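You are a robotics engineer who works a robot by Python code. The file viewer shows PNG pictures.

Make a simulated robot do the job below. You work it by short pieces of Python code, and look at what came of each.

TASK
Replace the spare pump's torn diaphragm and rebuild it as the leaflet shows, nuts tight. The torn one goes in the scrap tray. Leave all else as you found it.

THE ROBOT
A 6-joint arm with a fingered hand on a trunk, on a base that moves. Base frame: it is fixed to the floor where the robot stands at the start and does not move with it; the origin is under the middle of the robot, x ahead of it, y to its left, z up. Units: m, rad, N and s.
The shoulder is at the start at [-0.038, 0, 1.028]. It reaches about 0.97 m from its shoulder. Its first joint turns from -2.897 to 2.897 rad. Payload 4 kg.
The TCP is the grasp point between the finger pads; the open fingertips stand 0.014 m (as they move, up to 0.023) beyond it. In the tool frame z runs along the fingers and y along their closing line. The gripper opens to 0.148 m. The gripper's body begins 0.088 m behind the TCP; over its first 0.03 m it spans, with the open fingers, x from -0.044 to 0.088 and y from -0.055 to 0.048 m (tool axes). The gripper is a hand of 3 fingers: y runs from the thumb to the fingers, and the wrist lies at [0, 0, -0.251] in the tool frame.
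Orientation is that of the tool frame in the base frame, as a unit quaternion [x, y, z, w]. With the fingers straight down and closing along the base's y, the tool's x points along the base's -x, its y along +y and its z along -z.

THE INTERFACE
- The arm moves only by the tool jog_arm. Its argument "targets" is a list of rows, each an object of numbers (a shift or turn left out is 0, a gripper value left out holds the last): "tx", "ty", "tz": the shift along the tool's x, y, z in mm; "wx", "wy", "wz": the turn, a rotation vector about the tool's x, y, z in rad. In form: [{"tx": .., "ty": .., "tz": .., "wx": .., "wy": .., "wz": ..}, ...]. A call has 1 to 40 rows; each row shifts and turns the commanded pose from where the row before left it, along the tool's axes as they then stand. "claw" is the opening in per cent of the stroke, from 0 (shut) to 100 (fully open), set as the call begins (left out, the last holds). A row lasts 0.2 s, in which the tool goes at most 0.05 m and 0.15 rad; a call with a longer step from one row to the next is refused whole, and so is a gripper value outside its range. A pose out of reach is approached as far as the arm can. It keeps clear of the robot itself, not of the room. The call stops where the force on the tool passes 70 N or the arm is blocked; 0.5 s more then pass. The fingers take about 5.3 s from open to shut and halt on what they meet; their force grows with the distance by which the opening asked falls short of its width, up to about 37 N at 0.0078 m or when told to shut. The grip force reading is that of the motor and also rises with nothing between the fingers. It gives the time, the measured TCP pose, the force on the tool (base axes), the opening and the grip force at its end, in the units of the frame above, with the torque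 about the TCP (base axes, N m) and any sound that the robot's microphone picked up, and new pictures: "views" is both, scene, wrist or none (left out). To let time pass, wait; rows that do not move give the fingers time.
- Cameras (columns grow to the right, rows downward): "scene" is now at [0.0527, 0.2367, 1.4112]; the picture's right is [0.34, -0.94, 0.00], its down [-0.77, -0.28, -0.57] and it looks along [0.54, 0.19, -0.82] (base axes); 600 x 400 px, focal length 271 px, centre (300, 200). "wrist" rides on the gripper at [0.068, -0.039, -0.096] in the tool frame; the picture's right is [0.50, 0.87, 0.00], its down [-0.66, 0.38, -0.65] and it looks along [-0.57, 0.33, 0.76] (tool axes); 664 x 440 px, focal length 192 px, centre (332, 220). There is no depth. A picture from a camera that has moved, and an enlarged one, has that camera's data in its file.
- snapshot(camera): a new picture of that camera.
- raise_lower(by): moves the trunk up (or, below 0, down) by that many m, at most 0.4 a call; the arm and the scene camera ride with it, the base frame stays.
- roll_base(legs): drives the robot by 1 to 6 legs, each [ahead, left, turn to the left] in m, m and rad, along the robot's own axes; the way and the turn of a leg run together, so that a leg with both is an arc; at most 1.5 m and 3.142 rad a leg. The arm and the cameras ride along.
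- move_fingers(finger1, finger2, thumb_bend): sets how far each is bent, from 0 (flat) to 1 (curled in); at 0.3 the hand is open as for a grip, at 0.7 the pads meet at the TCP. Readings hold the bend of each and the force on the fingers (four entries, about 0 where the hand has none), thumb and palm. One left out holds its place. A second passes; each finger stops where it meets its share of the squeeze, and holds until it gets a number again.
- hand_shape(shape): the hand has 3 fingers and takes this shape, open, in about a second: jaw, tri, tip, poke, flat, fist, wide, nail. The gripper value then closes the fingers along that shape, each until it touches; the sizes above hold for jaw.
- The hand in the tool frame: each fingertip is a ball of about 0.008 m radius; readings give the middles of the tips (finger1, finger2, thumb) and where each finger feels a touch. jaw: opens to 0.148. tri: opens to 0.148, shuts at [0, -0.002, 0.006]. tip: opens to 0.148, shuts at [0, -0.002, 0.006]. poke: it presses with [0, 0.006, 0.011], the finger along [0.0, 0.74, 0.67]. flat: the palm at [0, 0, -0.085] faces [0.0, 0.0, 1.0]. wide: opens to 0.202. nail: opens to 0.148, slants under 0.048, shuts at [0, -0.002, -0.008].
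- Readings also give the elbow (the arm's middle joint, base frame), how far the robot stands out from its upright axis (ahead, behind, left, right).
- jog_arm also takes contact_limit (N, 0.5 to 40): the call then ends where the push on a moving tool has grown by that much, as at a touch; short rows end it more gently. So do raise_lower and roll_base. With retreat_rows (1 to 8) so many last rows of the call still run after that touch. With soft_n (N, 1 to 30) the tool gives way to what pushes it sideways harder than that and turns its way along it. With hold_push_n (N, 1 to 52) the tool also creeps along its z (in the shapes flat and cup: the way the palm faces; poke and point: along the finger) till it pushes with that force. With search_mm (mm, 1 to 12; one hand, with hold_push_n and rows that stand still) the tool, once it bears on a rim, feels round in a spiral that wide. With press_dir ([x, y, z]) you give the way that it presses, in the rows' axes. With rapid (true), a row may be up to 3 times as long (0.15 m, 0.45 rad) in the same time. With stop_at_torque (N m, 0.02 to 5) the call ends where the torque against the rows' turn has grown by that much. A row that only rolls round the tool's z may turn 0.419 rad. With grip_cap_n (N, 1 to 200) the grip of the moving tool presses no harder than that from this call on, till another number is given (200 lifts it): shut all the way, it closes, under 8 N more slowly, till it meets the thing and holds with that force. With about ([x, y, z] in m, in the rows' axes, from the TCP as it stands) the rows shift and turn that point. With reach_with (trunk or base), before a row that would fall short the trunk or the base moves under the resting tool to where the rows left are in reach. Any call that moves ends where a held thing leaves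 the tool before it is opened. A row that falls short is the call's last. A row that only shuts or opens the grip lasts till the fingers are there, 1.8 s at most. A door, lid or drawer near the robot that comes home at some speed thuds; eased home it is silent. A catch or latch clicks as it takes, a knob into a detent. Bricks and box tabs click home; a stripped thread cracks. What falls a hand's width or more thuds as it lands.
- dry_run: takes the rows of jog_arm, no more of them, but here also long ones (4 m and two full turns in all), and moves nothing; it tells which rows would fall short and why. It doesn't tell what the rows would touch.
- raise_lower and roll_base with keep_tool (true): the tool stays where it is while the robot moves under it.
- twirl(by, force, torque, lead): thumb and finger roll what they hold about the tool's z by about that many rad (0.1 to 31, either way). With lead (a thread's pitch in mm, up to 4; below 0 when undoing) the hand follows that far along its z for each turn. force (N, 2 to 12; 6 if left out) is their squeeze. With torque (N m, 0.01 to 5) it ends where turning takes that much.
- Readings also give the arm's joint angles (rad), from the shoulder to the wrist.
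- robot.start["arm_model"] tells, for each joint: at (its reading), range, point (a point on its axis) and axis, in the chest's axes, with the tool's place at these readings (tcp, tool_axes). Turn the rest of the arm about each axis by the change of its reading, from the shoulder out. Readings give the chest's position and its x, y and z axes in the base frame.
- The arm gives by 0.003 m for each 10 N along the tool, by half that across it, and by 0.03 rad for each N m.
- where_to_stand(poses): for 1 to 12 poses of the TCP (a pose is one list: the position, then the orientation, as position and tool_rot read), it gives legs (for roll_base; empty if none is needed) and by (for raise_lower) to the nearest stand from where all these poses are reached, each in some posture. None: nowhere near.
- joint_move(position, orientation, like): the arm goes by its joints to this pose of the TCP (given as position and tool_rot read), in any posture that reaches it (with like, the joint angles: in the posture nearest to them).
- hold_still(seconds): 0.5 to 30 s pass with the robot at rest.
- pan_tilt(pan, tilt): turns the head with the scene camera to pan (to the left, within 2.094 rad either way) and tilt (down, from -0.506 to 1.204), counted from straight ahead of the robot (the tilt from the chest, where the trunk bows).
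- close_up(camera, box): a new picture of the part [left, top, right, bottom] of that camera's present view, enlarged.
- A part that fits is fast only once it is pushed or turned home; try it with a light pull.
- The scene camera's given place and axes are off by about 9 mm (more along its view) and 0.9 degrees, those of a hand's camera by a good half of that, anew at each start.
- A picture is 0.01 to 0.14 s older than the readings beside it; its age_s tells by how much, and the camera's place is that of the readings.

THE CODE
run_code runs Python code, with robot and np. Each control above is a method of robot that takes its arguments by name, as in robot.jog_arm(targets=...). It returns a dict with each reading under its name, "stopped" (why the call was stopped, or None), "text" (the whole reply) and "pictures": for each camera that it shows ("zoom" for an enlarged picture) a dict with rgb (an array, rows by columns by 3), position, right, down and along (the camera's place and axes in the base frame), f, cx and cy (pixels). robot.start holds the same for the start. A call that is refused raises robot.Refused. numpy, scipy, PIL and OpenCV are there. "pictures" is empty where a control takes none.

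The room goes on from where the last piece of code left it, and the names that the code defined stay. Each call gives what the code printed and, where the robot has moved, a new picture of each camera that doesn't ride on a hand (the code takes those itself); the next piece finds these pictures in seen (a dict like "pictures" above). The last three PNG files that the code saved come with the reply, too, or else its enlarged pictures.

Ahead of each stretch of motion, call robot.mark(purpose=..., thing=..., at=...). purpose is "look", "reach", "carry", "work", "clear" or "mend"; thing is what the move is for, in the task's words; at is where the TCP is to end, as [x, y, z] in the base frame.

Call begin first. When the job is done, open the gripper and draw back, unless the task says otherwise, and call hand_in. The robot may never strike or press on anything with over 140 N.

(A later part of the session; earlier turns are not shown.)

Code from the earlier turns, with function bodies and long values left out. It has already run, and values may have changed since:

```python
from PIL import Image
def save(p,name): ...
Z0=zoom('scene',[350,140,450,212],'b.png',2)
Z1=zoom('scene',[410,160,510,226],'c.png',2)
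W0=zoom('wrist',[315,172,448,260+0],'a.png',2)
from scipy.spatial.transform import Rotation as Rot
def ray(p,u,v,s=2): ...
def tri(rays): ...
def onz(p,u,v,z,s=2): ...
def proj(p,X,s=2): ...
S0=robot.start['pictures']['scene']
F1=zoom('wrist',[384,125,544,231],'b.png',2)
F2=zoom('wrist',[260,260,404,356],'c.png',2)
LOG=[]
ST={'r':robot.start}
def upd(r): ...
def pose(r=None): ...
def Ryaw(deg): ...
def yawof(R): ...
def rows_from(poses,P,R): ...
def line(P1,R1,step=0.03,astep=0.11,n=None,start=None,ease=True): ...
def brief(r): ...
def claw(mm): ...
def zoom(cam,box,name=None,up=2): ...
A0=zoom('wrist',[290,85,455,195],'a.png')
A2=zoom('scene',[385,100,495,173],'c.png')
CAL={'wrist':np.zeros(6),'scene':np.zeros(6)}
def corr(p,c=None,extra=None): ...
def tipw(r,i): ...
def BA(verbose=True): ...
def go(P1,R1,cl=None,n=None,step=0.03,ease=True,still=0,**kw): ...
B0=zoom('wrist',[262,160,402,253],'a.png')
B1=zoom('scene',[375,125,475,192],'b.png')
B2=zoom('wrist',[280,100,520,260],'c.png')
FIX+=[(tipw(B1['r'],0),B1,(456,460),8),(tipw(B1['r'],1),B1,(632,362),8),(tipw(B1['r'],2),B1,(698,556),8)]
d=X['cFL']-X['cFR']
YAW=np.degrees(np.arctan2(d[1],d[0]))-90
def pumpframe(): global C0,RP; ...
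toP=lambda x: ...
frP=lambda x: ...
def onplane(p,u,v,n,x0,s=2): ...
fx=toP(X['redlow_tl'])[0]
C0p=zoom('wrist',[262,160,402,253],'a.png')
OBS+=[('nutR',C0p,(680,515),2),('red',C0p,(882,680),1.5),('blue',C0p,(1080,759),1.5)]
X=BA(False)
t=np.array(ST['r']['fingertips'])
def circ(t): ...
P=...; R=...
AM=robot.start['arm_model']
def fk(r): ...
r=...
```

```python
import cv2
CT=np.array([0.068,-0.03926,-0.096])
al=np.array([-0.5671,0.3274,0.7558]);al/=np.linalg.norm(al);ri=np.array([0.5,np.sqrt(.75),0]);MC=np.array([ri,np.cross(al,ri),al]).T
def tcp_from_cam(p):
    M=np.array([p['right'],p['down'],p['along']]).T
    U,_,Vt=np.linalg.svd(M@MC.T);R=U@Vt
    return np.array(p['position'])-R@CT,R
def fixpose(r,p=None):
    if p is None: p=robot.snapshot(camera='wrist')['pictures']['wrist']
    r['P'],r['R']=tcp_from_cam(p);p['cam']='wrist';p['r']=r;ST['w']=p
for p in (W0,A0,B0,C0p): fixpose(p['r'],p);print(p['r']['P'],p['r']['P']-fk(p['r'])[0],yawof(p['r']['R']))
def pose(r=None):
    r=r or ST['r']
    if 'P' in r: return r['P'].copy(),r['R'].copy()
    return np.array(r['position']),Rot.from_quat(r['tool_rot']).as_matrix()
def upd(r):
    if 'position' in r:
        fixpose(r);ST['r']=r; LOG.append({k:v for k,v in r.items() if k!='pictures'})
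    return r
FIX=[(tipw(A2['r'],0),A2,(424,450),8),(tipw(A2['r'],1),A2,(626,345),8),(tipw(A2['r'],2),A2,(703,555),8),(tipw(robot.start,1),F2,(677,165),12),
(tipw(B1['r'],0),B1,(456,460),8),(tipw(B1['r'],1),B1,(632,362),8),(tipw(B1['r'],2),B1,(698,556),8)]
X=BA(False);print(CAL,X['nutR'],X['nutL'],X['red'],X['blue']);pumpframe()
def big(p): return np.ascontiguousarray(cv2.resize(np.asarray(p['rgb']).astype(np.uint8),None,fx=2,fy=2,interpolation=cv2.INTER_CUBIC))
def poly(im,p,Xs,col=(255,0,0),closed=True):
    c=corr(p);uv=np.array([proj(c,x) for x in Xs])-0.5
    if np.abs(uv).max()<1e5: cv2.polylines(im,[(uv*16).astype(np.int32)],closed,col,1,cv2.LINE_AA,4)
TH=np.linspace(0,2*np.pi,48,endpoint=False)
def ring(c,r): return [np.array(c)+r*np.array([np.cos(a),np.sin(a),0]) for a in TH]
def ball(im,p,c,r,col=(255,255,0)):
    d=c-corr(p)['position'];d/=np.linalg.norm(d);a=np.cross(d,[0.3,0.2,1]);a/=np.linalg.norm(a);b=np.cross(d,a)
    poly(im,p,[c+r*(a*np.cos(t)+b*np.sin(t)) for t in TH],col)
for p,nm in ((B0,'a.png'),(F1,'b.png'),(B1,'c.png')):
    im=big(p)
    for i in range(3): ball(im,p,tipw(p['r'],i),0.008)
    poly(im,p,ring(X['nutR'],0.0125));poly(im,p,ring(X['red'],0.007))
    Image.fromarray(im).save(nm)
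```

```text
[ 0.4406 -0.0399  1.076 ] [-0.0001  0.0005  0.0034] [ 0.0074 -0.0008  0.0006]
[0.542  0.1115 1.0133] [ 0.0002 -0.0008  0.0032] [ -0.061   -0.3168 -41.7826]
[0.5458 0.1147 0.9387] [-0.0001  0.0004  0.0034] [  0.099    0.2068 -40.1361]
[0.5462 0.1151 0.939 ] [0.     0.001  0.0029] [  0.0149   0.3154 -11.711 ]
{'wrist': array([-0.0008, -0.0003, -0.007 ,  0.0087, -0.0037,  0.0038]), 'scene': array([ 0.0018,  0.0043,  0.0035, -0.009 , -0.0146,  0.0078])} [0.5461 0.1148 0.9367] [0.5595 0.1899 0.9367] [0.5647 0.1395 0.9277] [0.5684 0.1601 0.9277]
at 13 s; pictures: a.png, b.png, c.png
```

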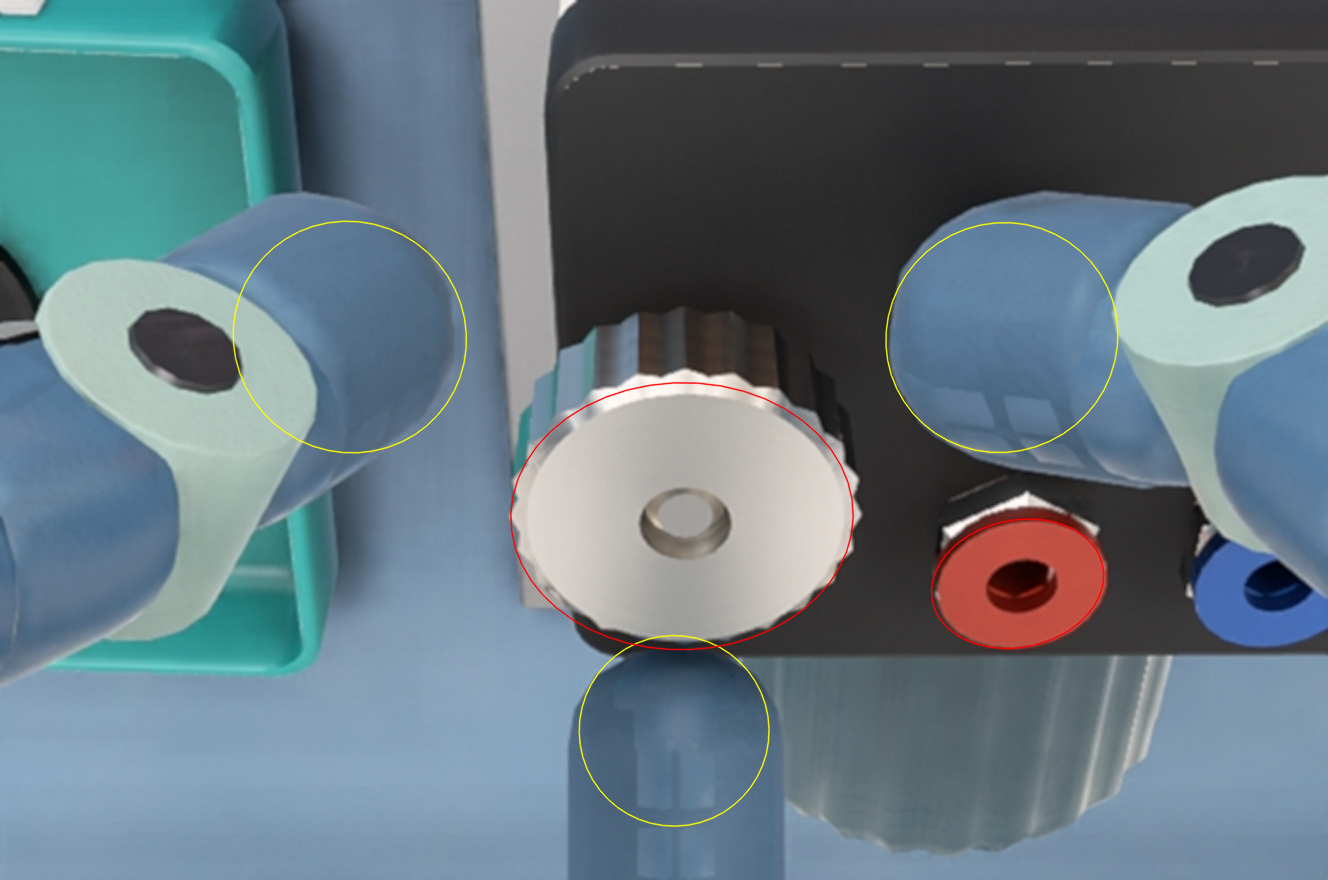

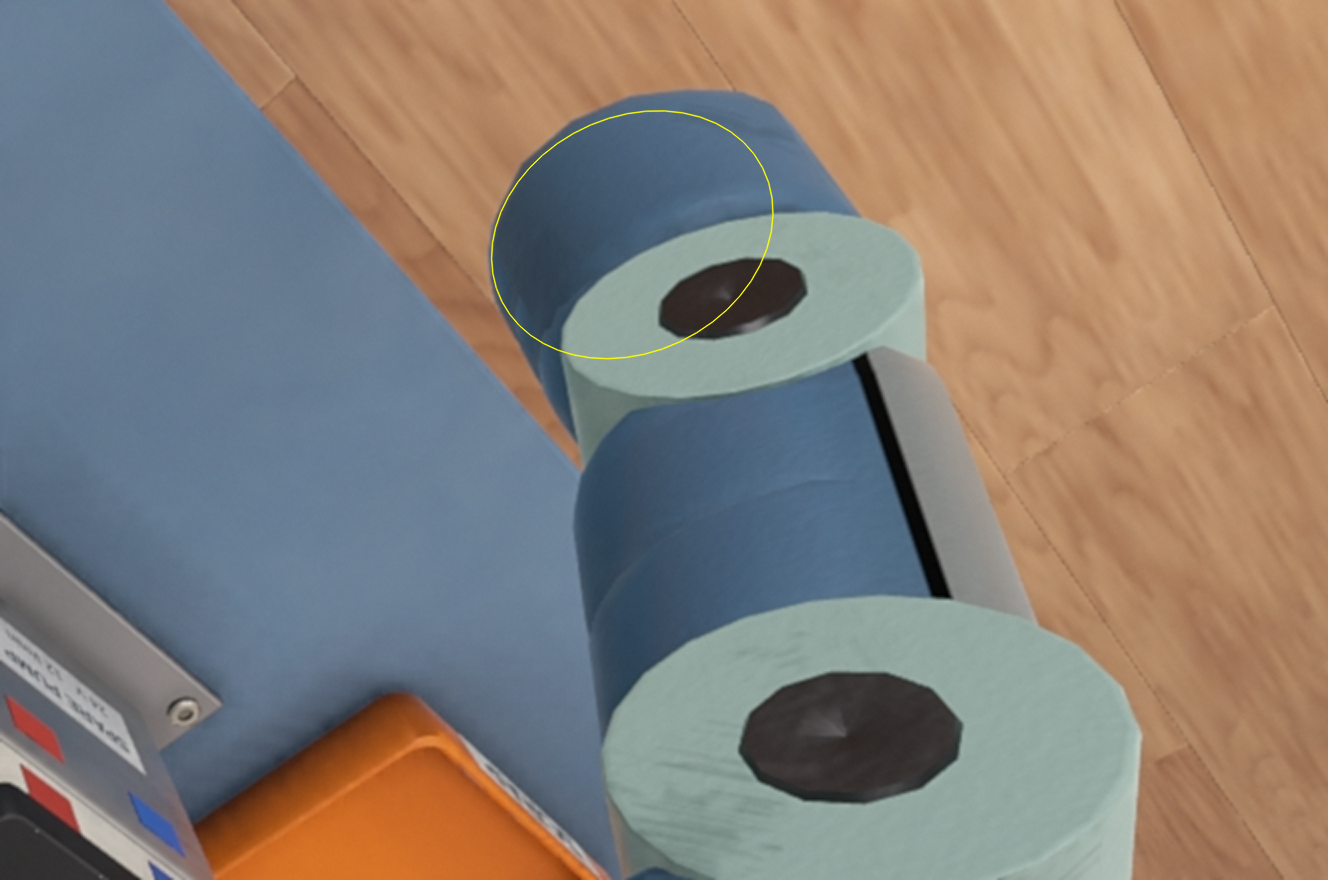

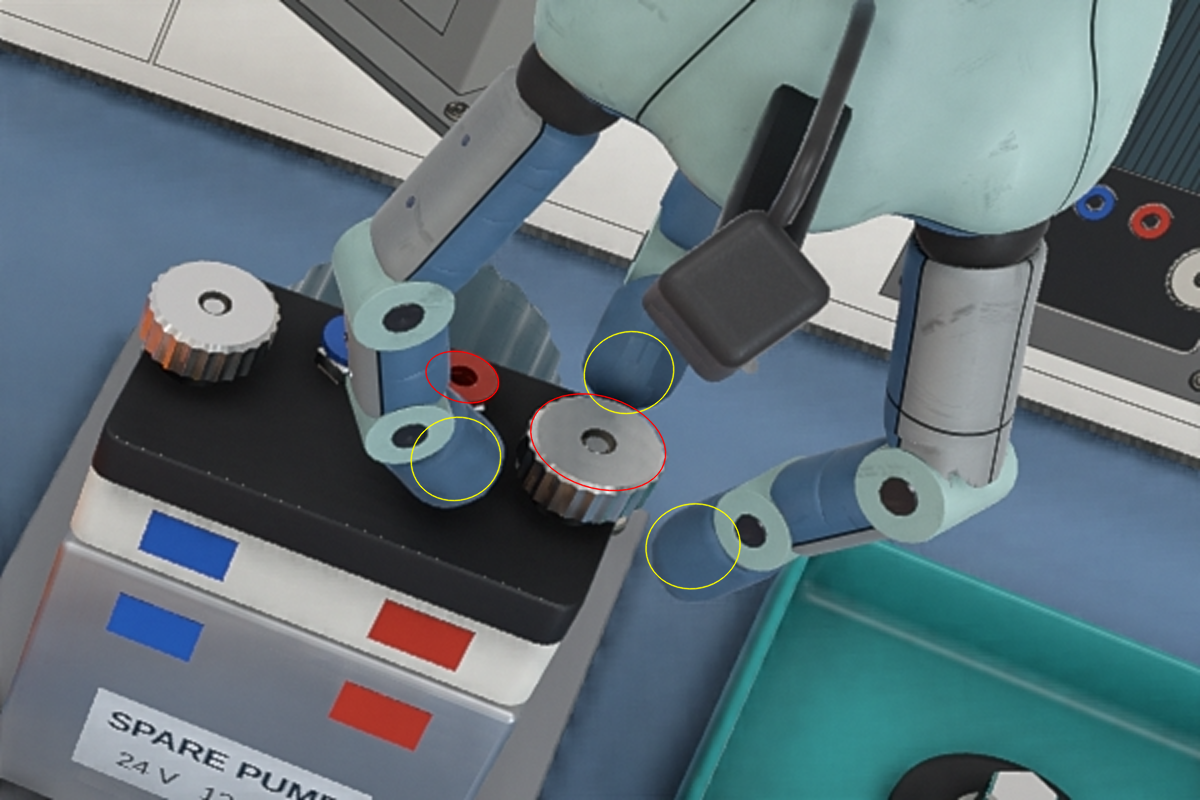

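```python
def brief(r):
    P,R=pose(r)
    print('t',r['t'],'stop',r['stopped'],'P',P,'rpy',yawof(R).round(2),'F',r.get('mean force',r['force']),'M',r['moment'],'w',r['grip_width'],'gf',r['grip_force'],'ff',r['finger forces'],'tips',(np.array(r['fingertips'])*1000).round(1).tolist(),'q7',r['joint angles'][6])
    known={'t','position','tool_rot','force','mean force','moment','grip_width','grip_force','shape','bend','finger forces','fingertips','joint angles','elbow','trunk travel left (down, up)','robot x, y, heading','stands out','chest position','chest axes','head pan, tilt',"joints allow a turn about the tool's z of"}
    ex=[l for l in r['text'].split('\n') if l.split(':')[0] not in known]
    if ex: print('    ',' | '.join(ex))
def jog(rows,cl=None,**kw):
    if cl is not None: kw['claw']=claw(cl)
    r=upd(robot.jog_arm(targets=rows,**kw));brief(r);return r
q7=lambda:ST['r']['joint angles'][6]
def rollrows(a,dz=0,mx=0.41):
    n=int(np.ceil(abs(a)/mx+1));w=np.ones(n);w[0]=w[-1]=0.5;w/=w.sum()
    return [dict(wz=float(a*k),**({'tz':float(dz*k)} if dz else {})) for k in w]
robot.mark(purpose='work',thing='right nut',at=[0.5462,0.1148,0.9425])
a=2.85-q7()
r=jog([dict(tz=-4.5,wz=0.14)]+[dict(wz=(a-0.28)/10)]*10+[dict(tz=1.2,wz=0.14)],stop_at_torque=0.25)
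if not r['stopped']:
    r=jog([{},{}],cl=0,grip_cap_n=8)
D0=zoom('wrist',[277,175,387,248],'a.png')
D1=zoom('scene',[375,125,475,192],'b.png')
```

```text
t 15.5 stop None P [0.5452 0.1155 0.9413] rpy [ -0.02  -0.31 119.11] F [0.3, 0.3, -0.2] M [0.0, -0.02, 0.02] w 0.0315 gf 0.0 ff [0.0, 0.0, 0.0, 0.0, 0.1, 0.0] tips [[20.0, 12.2, 5.3], [-19.4, 12.9, 4.6], [-0.4, -22.1, 5.6]] q7 2.847
t 16.9 stop None P [0.5456 0.1151 0.9424] rpy [ -0.08  -0.28 119.28] F [-0.03, 0.25, 0.29] M [0.01, 0.0, 0.01] w 0.0225 gf 5.9 ff [4.5, 4.7, 0.1, 0.0, 4.4, 0.1] tips [[14.9, 9.8, 5.6], [-15.2, 8.5, 4.7], [0.3, -19.0, 4.5]] q7 2.843
     touch: [[0.0099, 0.0054, 0.0057], [-0.0099, 0.007, 0.0075], [-0.0005, -0.0133, 0.0068]]
at 17 s; pictures: scene, a.png, b.png
```

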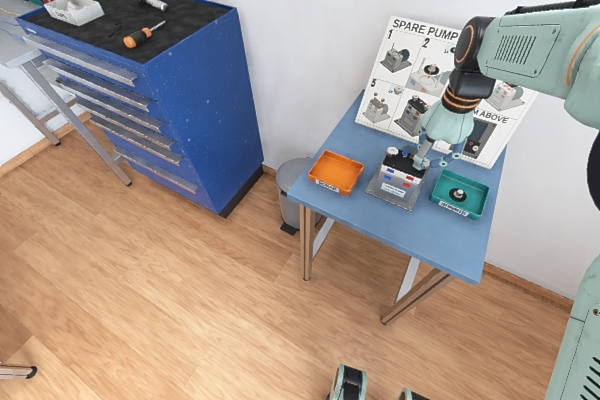

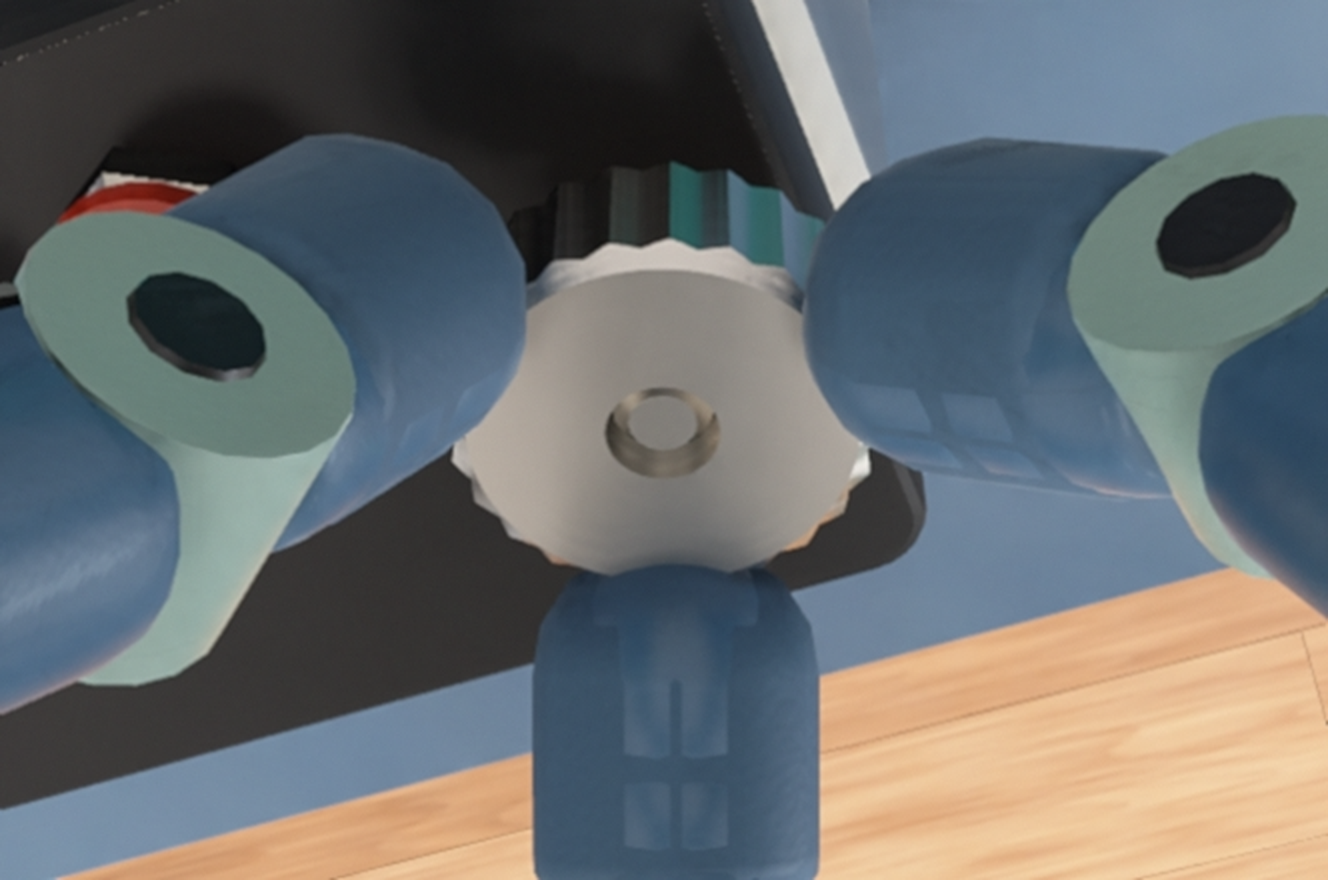

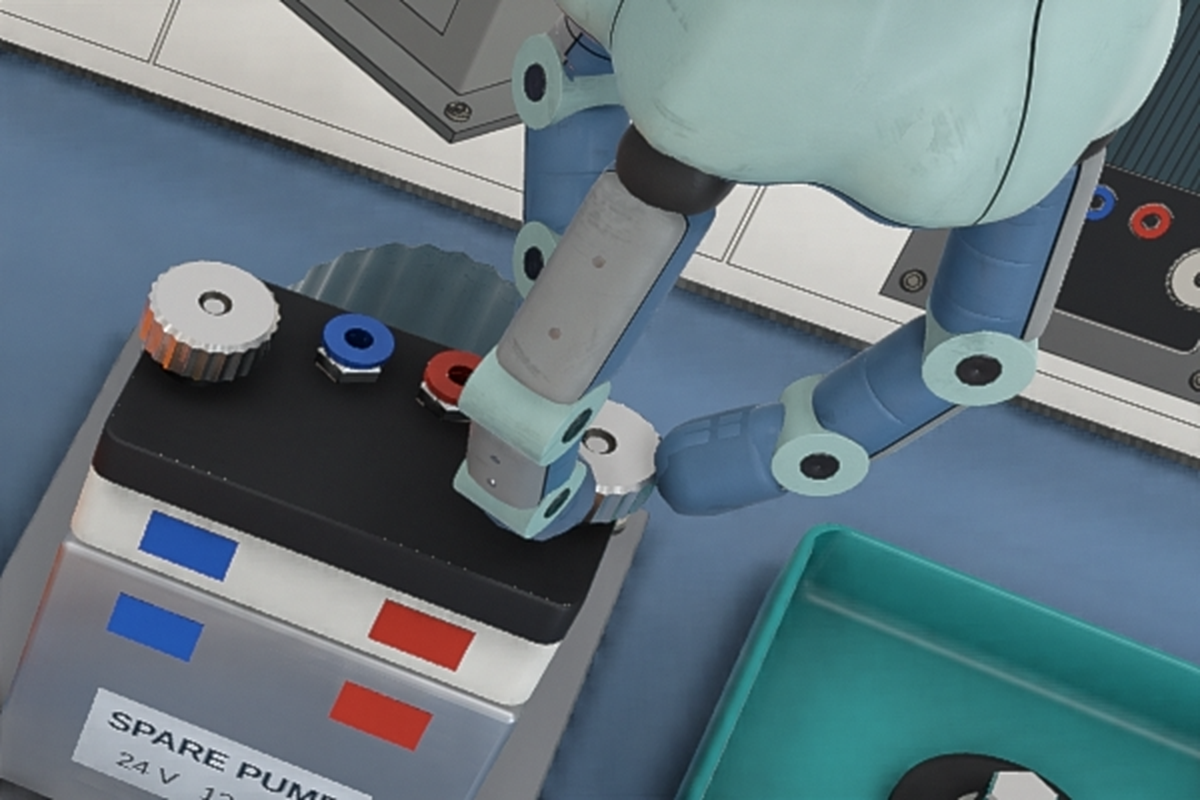

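```python
try:
    r=jog(rollrows(-2.85-q7(),dz=-0.9),stop_at_torque=0.3)
except robot.Refused as e:
    print('refused',e)
    r=jog(rollrows(-2.85-q7()+0.14)+[dict(wz=-0.14,tz=-0.9)],stop_at_torque=0.3)
D2=zoom('wrist',[277,175,387,248],'a.png')
D3=zoom('scene',[375,125,475,192],'b.png')
```

```text
t 20.5 stop None P [0.5456 0.1158 0.9434] rpy [ 0.45 -0.15 85.6 ] F [0.1, 0.1, -0.1] M [-0.02, 0.01, -0.04] w 0.0217 gf 5.9 ff [4.4, 4.6, 0.2, 0.0, 3.8, 0.0] tips [[14.9, 9.8, 5.6], [-15.2, 8.5, 4.7], [1.0, -17.5, 6.3]] q7 -2.85
     touch: [[0.0103, 0.0064, 0.0065], [-0.0098, 0.0073, 0.0075], [-0.0004, -0.0123, 0.0068]]
at 20 s; pictures: scene, a.png, b.png
```

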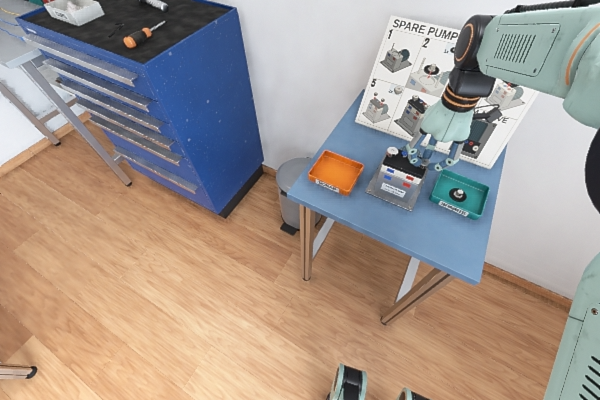

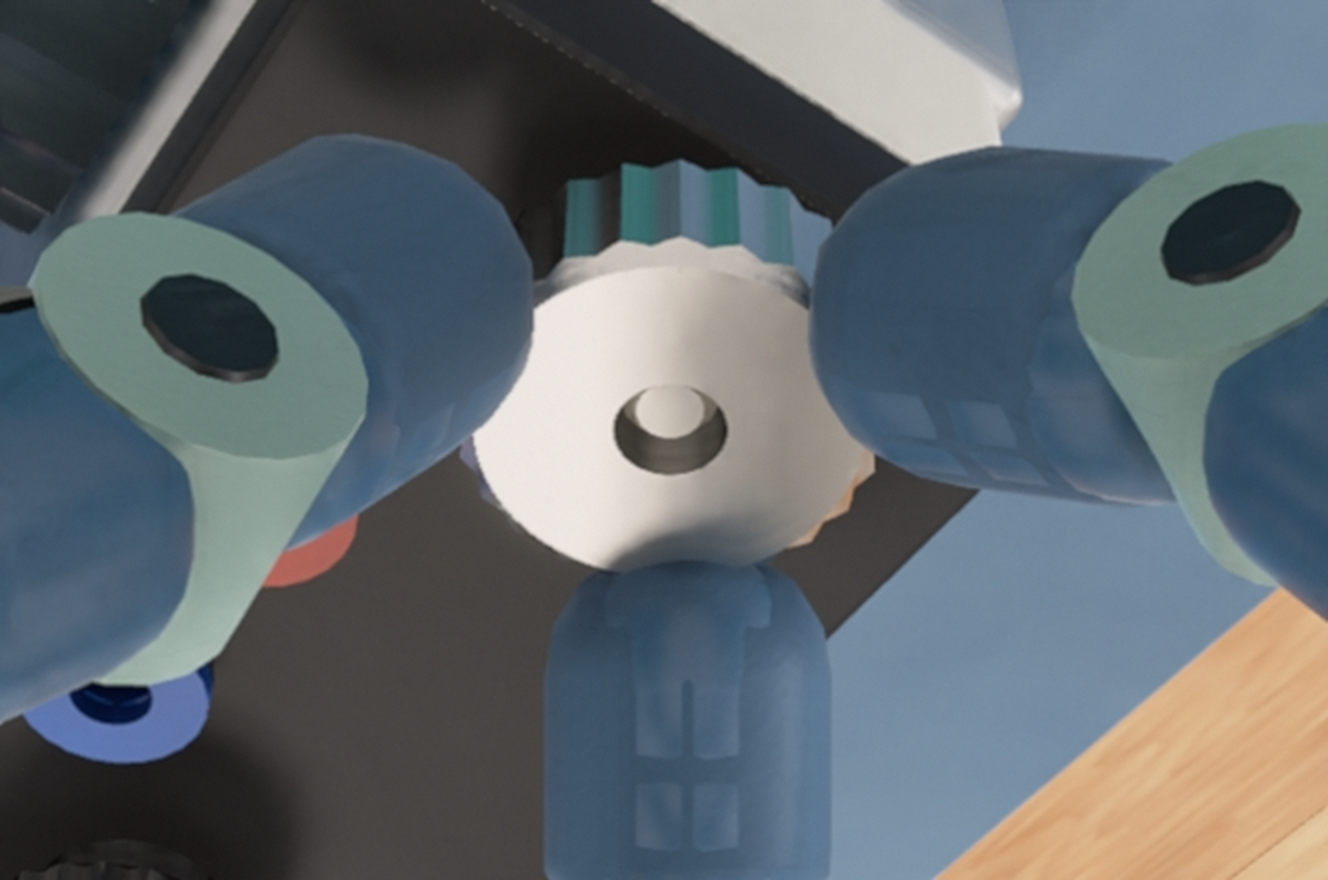

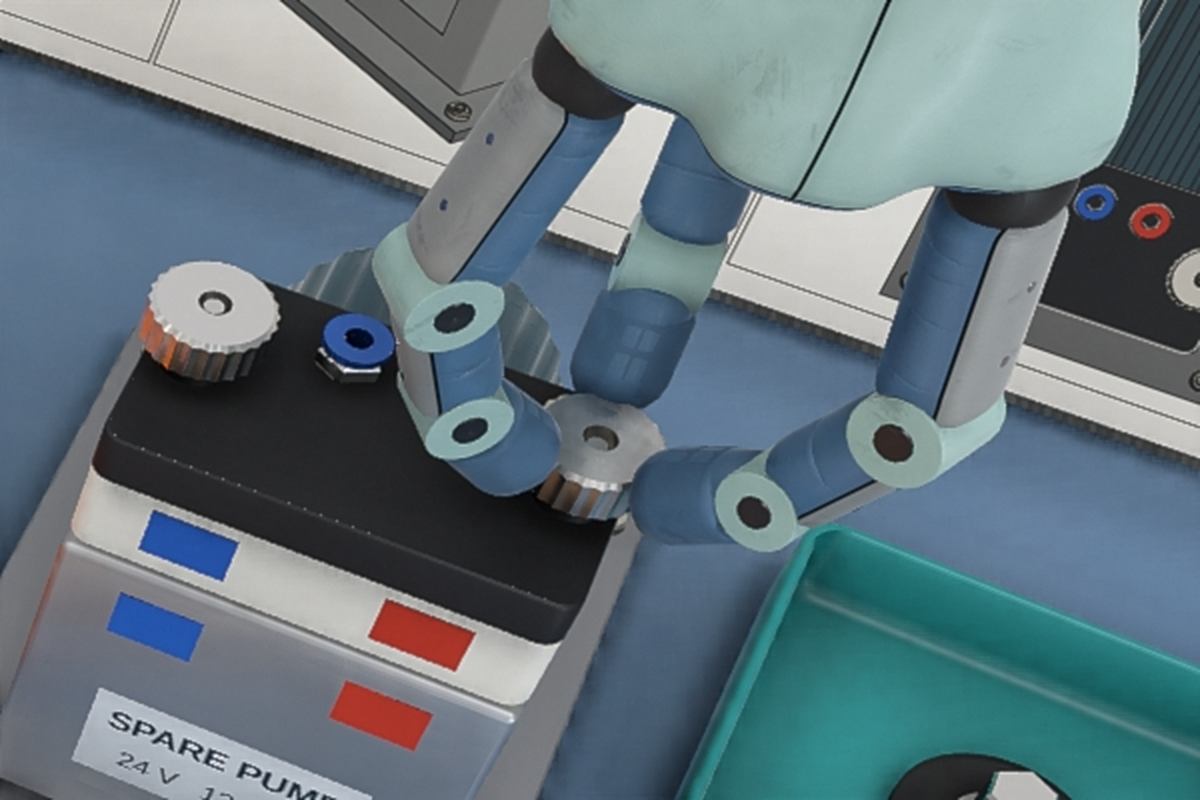

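```python
def rewind(qt,z,cl=31):
    dz=(pose()[0][2]-z)*1000
    return jog([{}]+rollrows(qt-q7(),dz=dz),cl=cl,stop_at_torque=0.3)
def undo_stroke(z,pull=1.0,cap=8):
    r=rewind(2.88,z)
    if r['stopped']: return r
    r=jog([{}],cl=0,grip_cap_n=cap)
    rows=rollrows(-2.88-q7(),dz=-0.92)
    rows[-1]['tz']-=pull/2;rows[-2]['tz']-=pull/2
    return jog(rows+[{},{},{}],stop_at_torque=0.3)
r=undo_stroke(0.9428)
zoom('wrist',[277,175,387,248],'a.png')
if not r['stopped'] and r['mean force'][2]<-0.8:
    r=undo_stroke(0.9428)
    zoom('wrist',[277,175,387,248],'b.png')
zoom('scene',[375,125,475,192],'c.png');
```

```text
t 24.8 stop None P [0.5455 0.114  0.9439] rpy [  0.11  -0.33 116.96] F [0.4, 0.7, -0.1] M [-0.04, 0.0, 0.01] w 0.0306 gf 0.2 ff [0.1, 0.0, 0.0, 0.0, 0.0, 0.1] tips [[19.8, 11.1, 5.7], [-20.4, 12.2, 5.6], [0.2, -22.8, 5.8]] q7 2.885
t 26.0 stop None P [0.5455 0.1143 0.9436] rpy [  0.11  -0.32 117.13] F [0.48, 0.51, 0.67] M [0.02, -0.04, -0.01] w 0.0198 gf 5.7 ff [4.2, 5.4, 0.0, 0.0, 6.3, 0.0] tips [[15.1, 8.9, 4.8], [-16.2, 10.0, 6.0], [0.7, -18.0, 5.8]] q7 2.882
     touch: [[0.0099, 0.005, 0.0065], [-0.01, 0.0072, 0.0069], [-0.0001, -0.013, 0.0071]]
t 29.9 stop None P [0.5464 0.1155 0.9476] rpy [ 0.01 -0.22 87.6 ] F [0.37, 0.14, -0.13] M [-0.01, -0.03, -0.01] w 0.0203 gf 4.5 ff [2.6, 3.1, 0.0, 0.0, 3.2, 0.0] tips [[15.8, 8.0, 5.1], [-13.6, 7.9, 4.6], [0.2, -16.5, 5.6]] q7 -2.883
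     touch: [[0.0111, 0.0054, 0.0091], [-0.0096, 0.006, 0.0094], [0.0, -0.0118, 0.0083]]
at 30 s; pictures: scene, a.png, c.png
```

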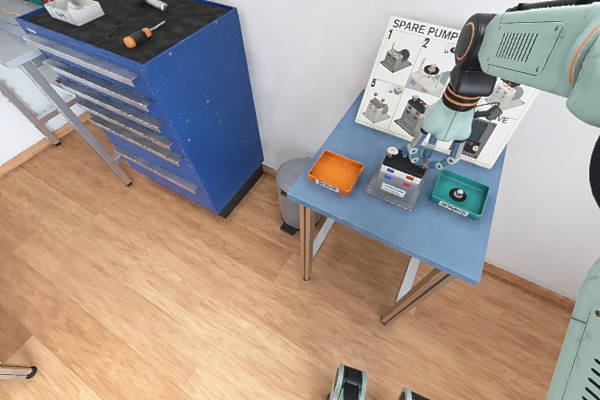

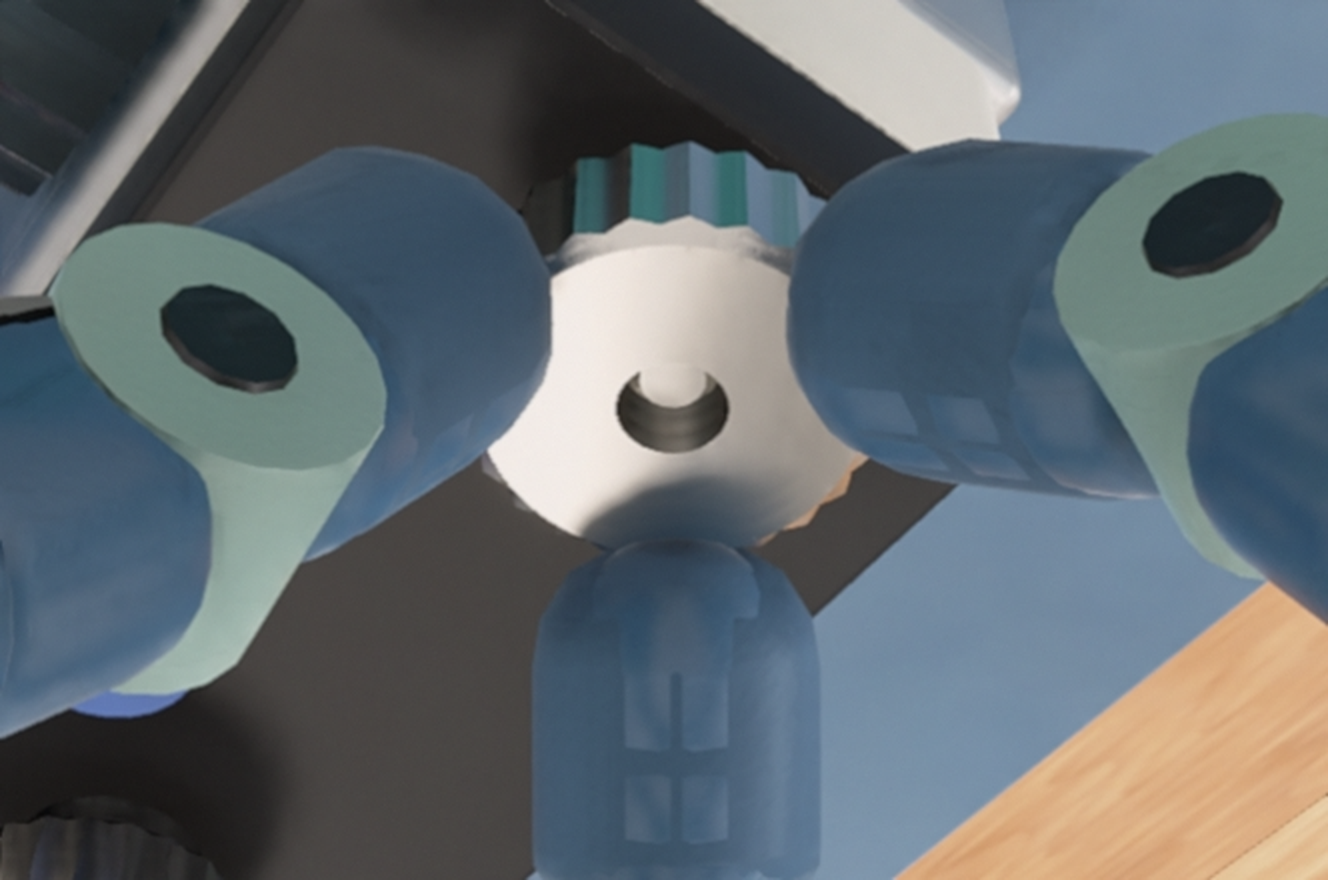

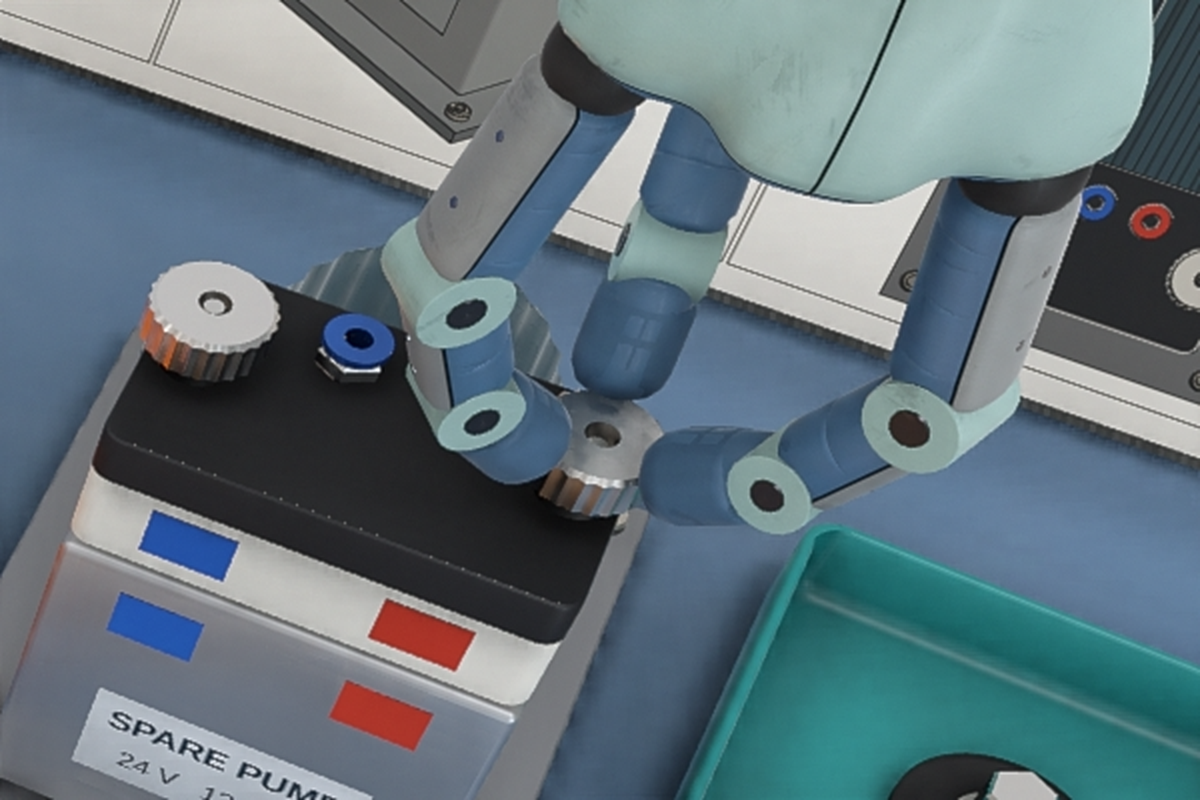

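```python
NT=0.9365   # nut top when tight
rise=1.9
def tile(ps,name,cols=3):
    ims=[cv2.resize(np.asarray(p['rgb']).astype(np.uint8),(664,440)) for p in ps]
    while len(ims)%cols: ims.append(np.zeros_like(ims[0]))
    Image.fromarray(np.vstack([np.hstack(ims[i:i+cols]) for i in range(0,len(ims),cols)])).save(name)
def undo_stroke(z,pull=0,cap=8):
    r=rewind(2.88,z)
    if r['stopped']: return r
    r=jog([{}],cl=0,grip_cap_n=cap)
    rows=rollrows(-2.88-q7(),dz=-0.92)
    if pull:
        rows[-1]['tz']-=pull/2;rows[-2]['tz']-=pull/2;rows+=[{},{},{}]
    return jog(rows,stop_at_torque=0.3)
ps=[]
for i in range(3):
    r=undo_stroke(0.9428,pull=1.5 if i==2 else 0);rise+=0.917
    ps.append(zoom('wrist',[277,175,387,248]))
    if r['stopped']: break
ps.append(zoom('scene',[375,125,475,192]));tile(ps,'a.png',2);print(rise)
```

```text
t 34.3 stop None P [0.5465 0.1143 0.9415] rpy [ -0.11  -0.08 117.22] F [0.1, 0.8, 0.5] M [0.0, -0.02, -0.01] w 0.0319 gf 0.1 ff [0.0, 0.1, 0.1, 0.0, 0.1, 0.0] tips [[20.0, 11.0, 6.0], [-19.7, 11.2, 6.2], [-0.2, -22.7, 5.5]] q7 2.882
t 35.5 stop None P [0.545  0.1159 0.9427] rpy [ -0.16  -0.15 117.4 ] F [0.06, 0.03, 0.18] M [-0.04, -0.02, -0.03] w 0.0219 gf 7.8 ff [5.6, 6.4, 0.0, 0.0, 6.6, 0.1] tips [[15.1, 9.1, 4.9], [-14.9, 7.6, 6.4], [-0.2, -18.0, 5.6]] q7 2.88
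     touch: [[0.0101, 0.0044, 0.005], [-0.01, 0.0062, 0.0061], [-0.0004, -0.013, 0.0063]]
t 39.2 stop None P [0.5462 0.1152 0.9421] rpy [-0.1  -0.09 87.38] F [0.6, -0.4, -0.4] M [0.01, 0.01, -0.04] w 0.0218 gf 7.8 ff [6.6, 6.7, 0.0, 0.0, 7.4, 0.0] tips [[15.1, 9.1, 4.9], [-14.9, 9.0, 4.7], [-0.2, -18.0, 5.6]] q7 -2.876
     touch: [[0.0106, 0.0049, 0.0046], [-0.0101, 0.0055, 0.0055], [-0.0001, -0.0126, 0.0062]]
t 43.7 stop None P [0.546  0.1145 0.9442] rpy [ -0.26  -0.1  117.4 ] F [0.3, 1.2, -0.1] M [-0.02, 0.02, 0.02] w 0.0312 gf 0.1 ff [0.0, 0.0, 0.1, 0.0, 0.1, 0.0] tips [[19.5, 12.0, 6.2], [-20.6, 12.6, 5.9], [-0.1, -23.2, 5.9]] q7 2.88
t 45.0 stop None P [0.5453 0.1147 0.9429] rpy [ -0.14  -0.09 117.59] F [0.12, 0.07, 0.2] M [0.01, 0.02, -0.02] w 0.0224 gf 5.4 ff [4.4, 5.0, 0.1, 0.0, 5.0, 0.0] tips [[15.5, 9.1, 5.1], [-14.7, 9.0, 4.6], [-0.2, -18.8, 5.5]] q7 2.876
     touch: [[0.0106, 0.006, 0.005], [-0.0101, 0.0057, 0.0052], [0.0001, -0.0134, 0.0065]]
t 48.6 stop None P [0.5464 0.1155 0.9437] rpy [ 0.27 -0.21 87.35] F [2.8, 0.5, -1.4] M [0.04, 0.0, -0.02] w 0.0207 gf 7.6 ff [5.8, 7.3, 0.0, 0.0, 7.7, 0.0] tips [[14.4, 8.4, 6.3], [-16.8, 8.9, 5.7], [0.1, -18.1, 6.6]] q7 -2.883
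     touch: [[0.0101, 0.0058, 0.0058], [-0.0113, 0.0074, 0.0057], [-0.0017, -0.0123, 0.0052]]
t 53.0 stop None P [0.5459 0.1161 0.9432] rpy [ -0.07  -0.11 116.94] F [0.2, -0.2, 0.4] M [-0.01, -0.01, 0.01] w 0.0312 gf 0.0 ff [0.1, 0.1, 0.0, 0.0, 0.0, 0.0] tips [[19.3, 12.1, 6.7], [-19.3, 11.9, 5.9], [-0.8, -23.9, 6.0]] q7 2.887
t 54.0 stop None P [0.5444 0.1157 0.9424] rpy [ -0.01  -0.19 117.21] F [-0.12, 0.21, 0.26] M [0.0, -0.01, -0.03] w 0.0208 gf 7.0 ff [5.2, 5.8, 0.1, 0.0, 6.2, 0.0] tips [[15.0, 8.4, 6.1], [-15.1, 8.9, 5.2], [0.3, -17.9, 6.2]] q7 2.883
     touch: [[0.0096, 0.0053, 0.006], [-0.0102, 0.0059, 0.0061], [-0.0011, -0.0131, 0.0057]]
t 57.9 stop None P [0.5455 0.1158 0.9459] rpy [ 0.13 -0.14 87.19] F [0.2, 0.15, -0.24] M [-0.01, -0.01, 0.02] w 0.0203 gf 7.4 ff [6.8, 7.1, 0.0, 0.0, 7.7, 0.0] tips [[15.0, 8.4, 6.1], [-15.1, 8.9, 5.2], [0.3, -17.9, 6.2]] q7 -2.878
     touch: [[0.0098, 0.005, 0.0064], [-0.0098, 0.006, 0.0062], [0.0004, -0.0132, 0.0069]]
4.651
at 58 s; pictures: scene, a.png
```

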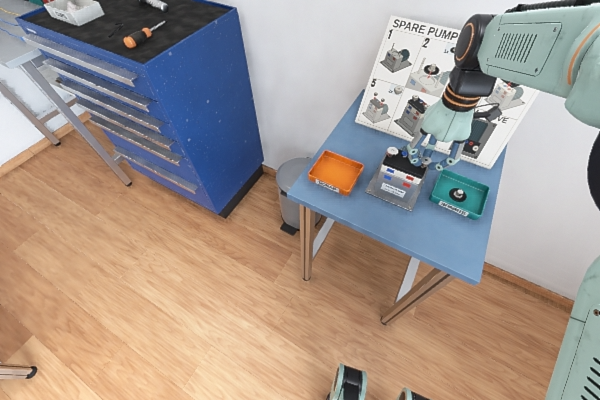

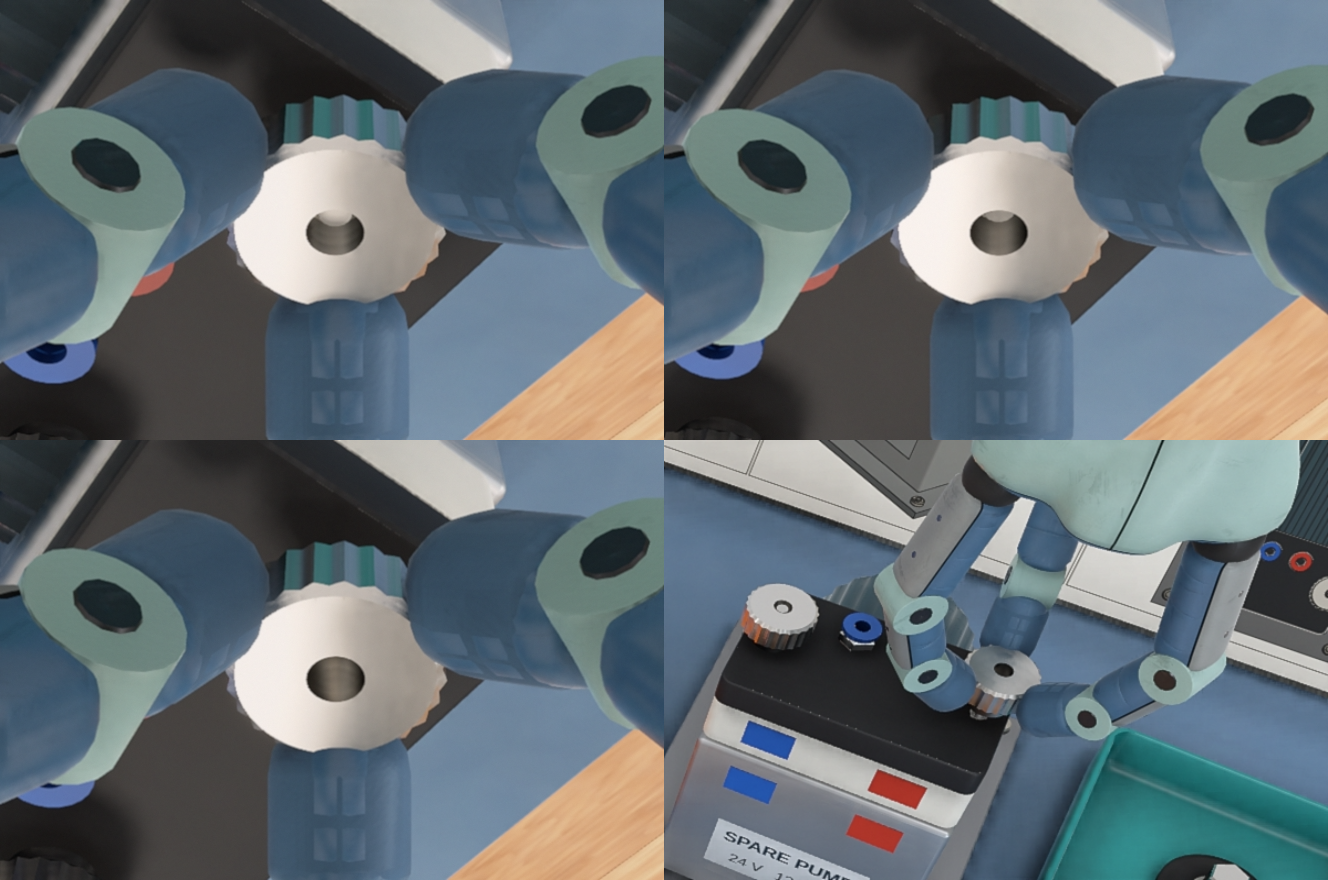

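```python
def height_on_axis(p,uv,xy,s=2):
    o,d=ray(corr(p),*uv,s);t=((np.array(xy[:2])-o[:2])@d[:2])/(d[:2]@d[:2]);return (o+t*d)
print(height_on_axis(ps[-1],(616,418),X['nutR']),height_on_axis(B1,(598,441),X['nutR']))
P,R=pose()
robot.mark(purpose='carry',thing='right nut',at=list(P+[0,0,0.028]))
r=jog([dict(tz=-2),dict(tz=-3),dict(tz=-4),dict(tz=-4),dict(tz=-5),dict(tz=-5),dict(tz=-5)],contact_limit=4)
E0=zoom('wrist',[262,150,402,243],'a.png')
E1=zoom('scene',[375,125,475,192],'b.png')
```

```text
[0.5458 0.1139 0.9438] [0.5461 0.1148 0.9369]
t 59.7 stop None P [0.5449 0.1143 0.9733] rpy [ 0.25 -0.14 87.21] F [0.0, 0.1, 0.6] M [0.01, 0.02, 0.05] w 0.0207 gf 8.0 ff [7.4, 7.3, 0.1, 0.0, 8.0, 0.1] tips [[15.5, 8.3, 5.3], [-15.1, 8.9, 5.2], [0.3, -17.9, 6.2]] q7 -2.878
     touch: [[0.0103, 0.0048, 0.005], [-0.0116, 0.0053, 0.0064], [0.0006, -0.0139, 0.0053]]
at 60 s; pictures: scene, a.png, b.png
```

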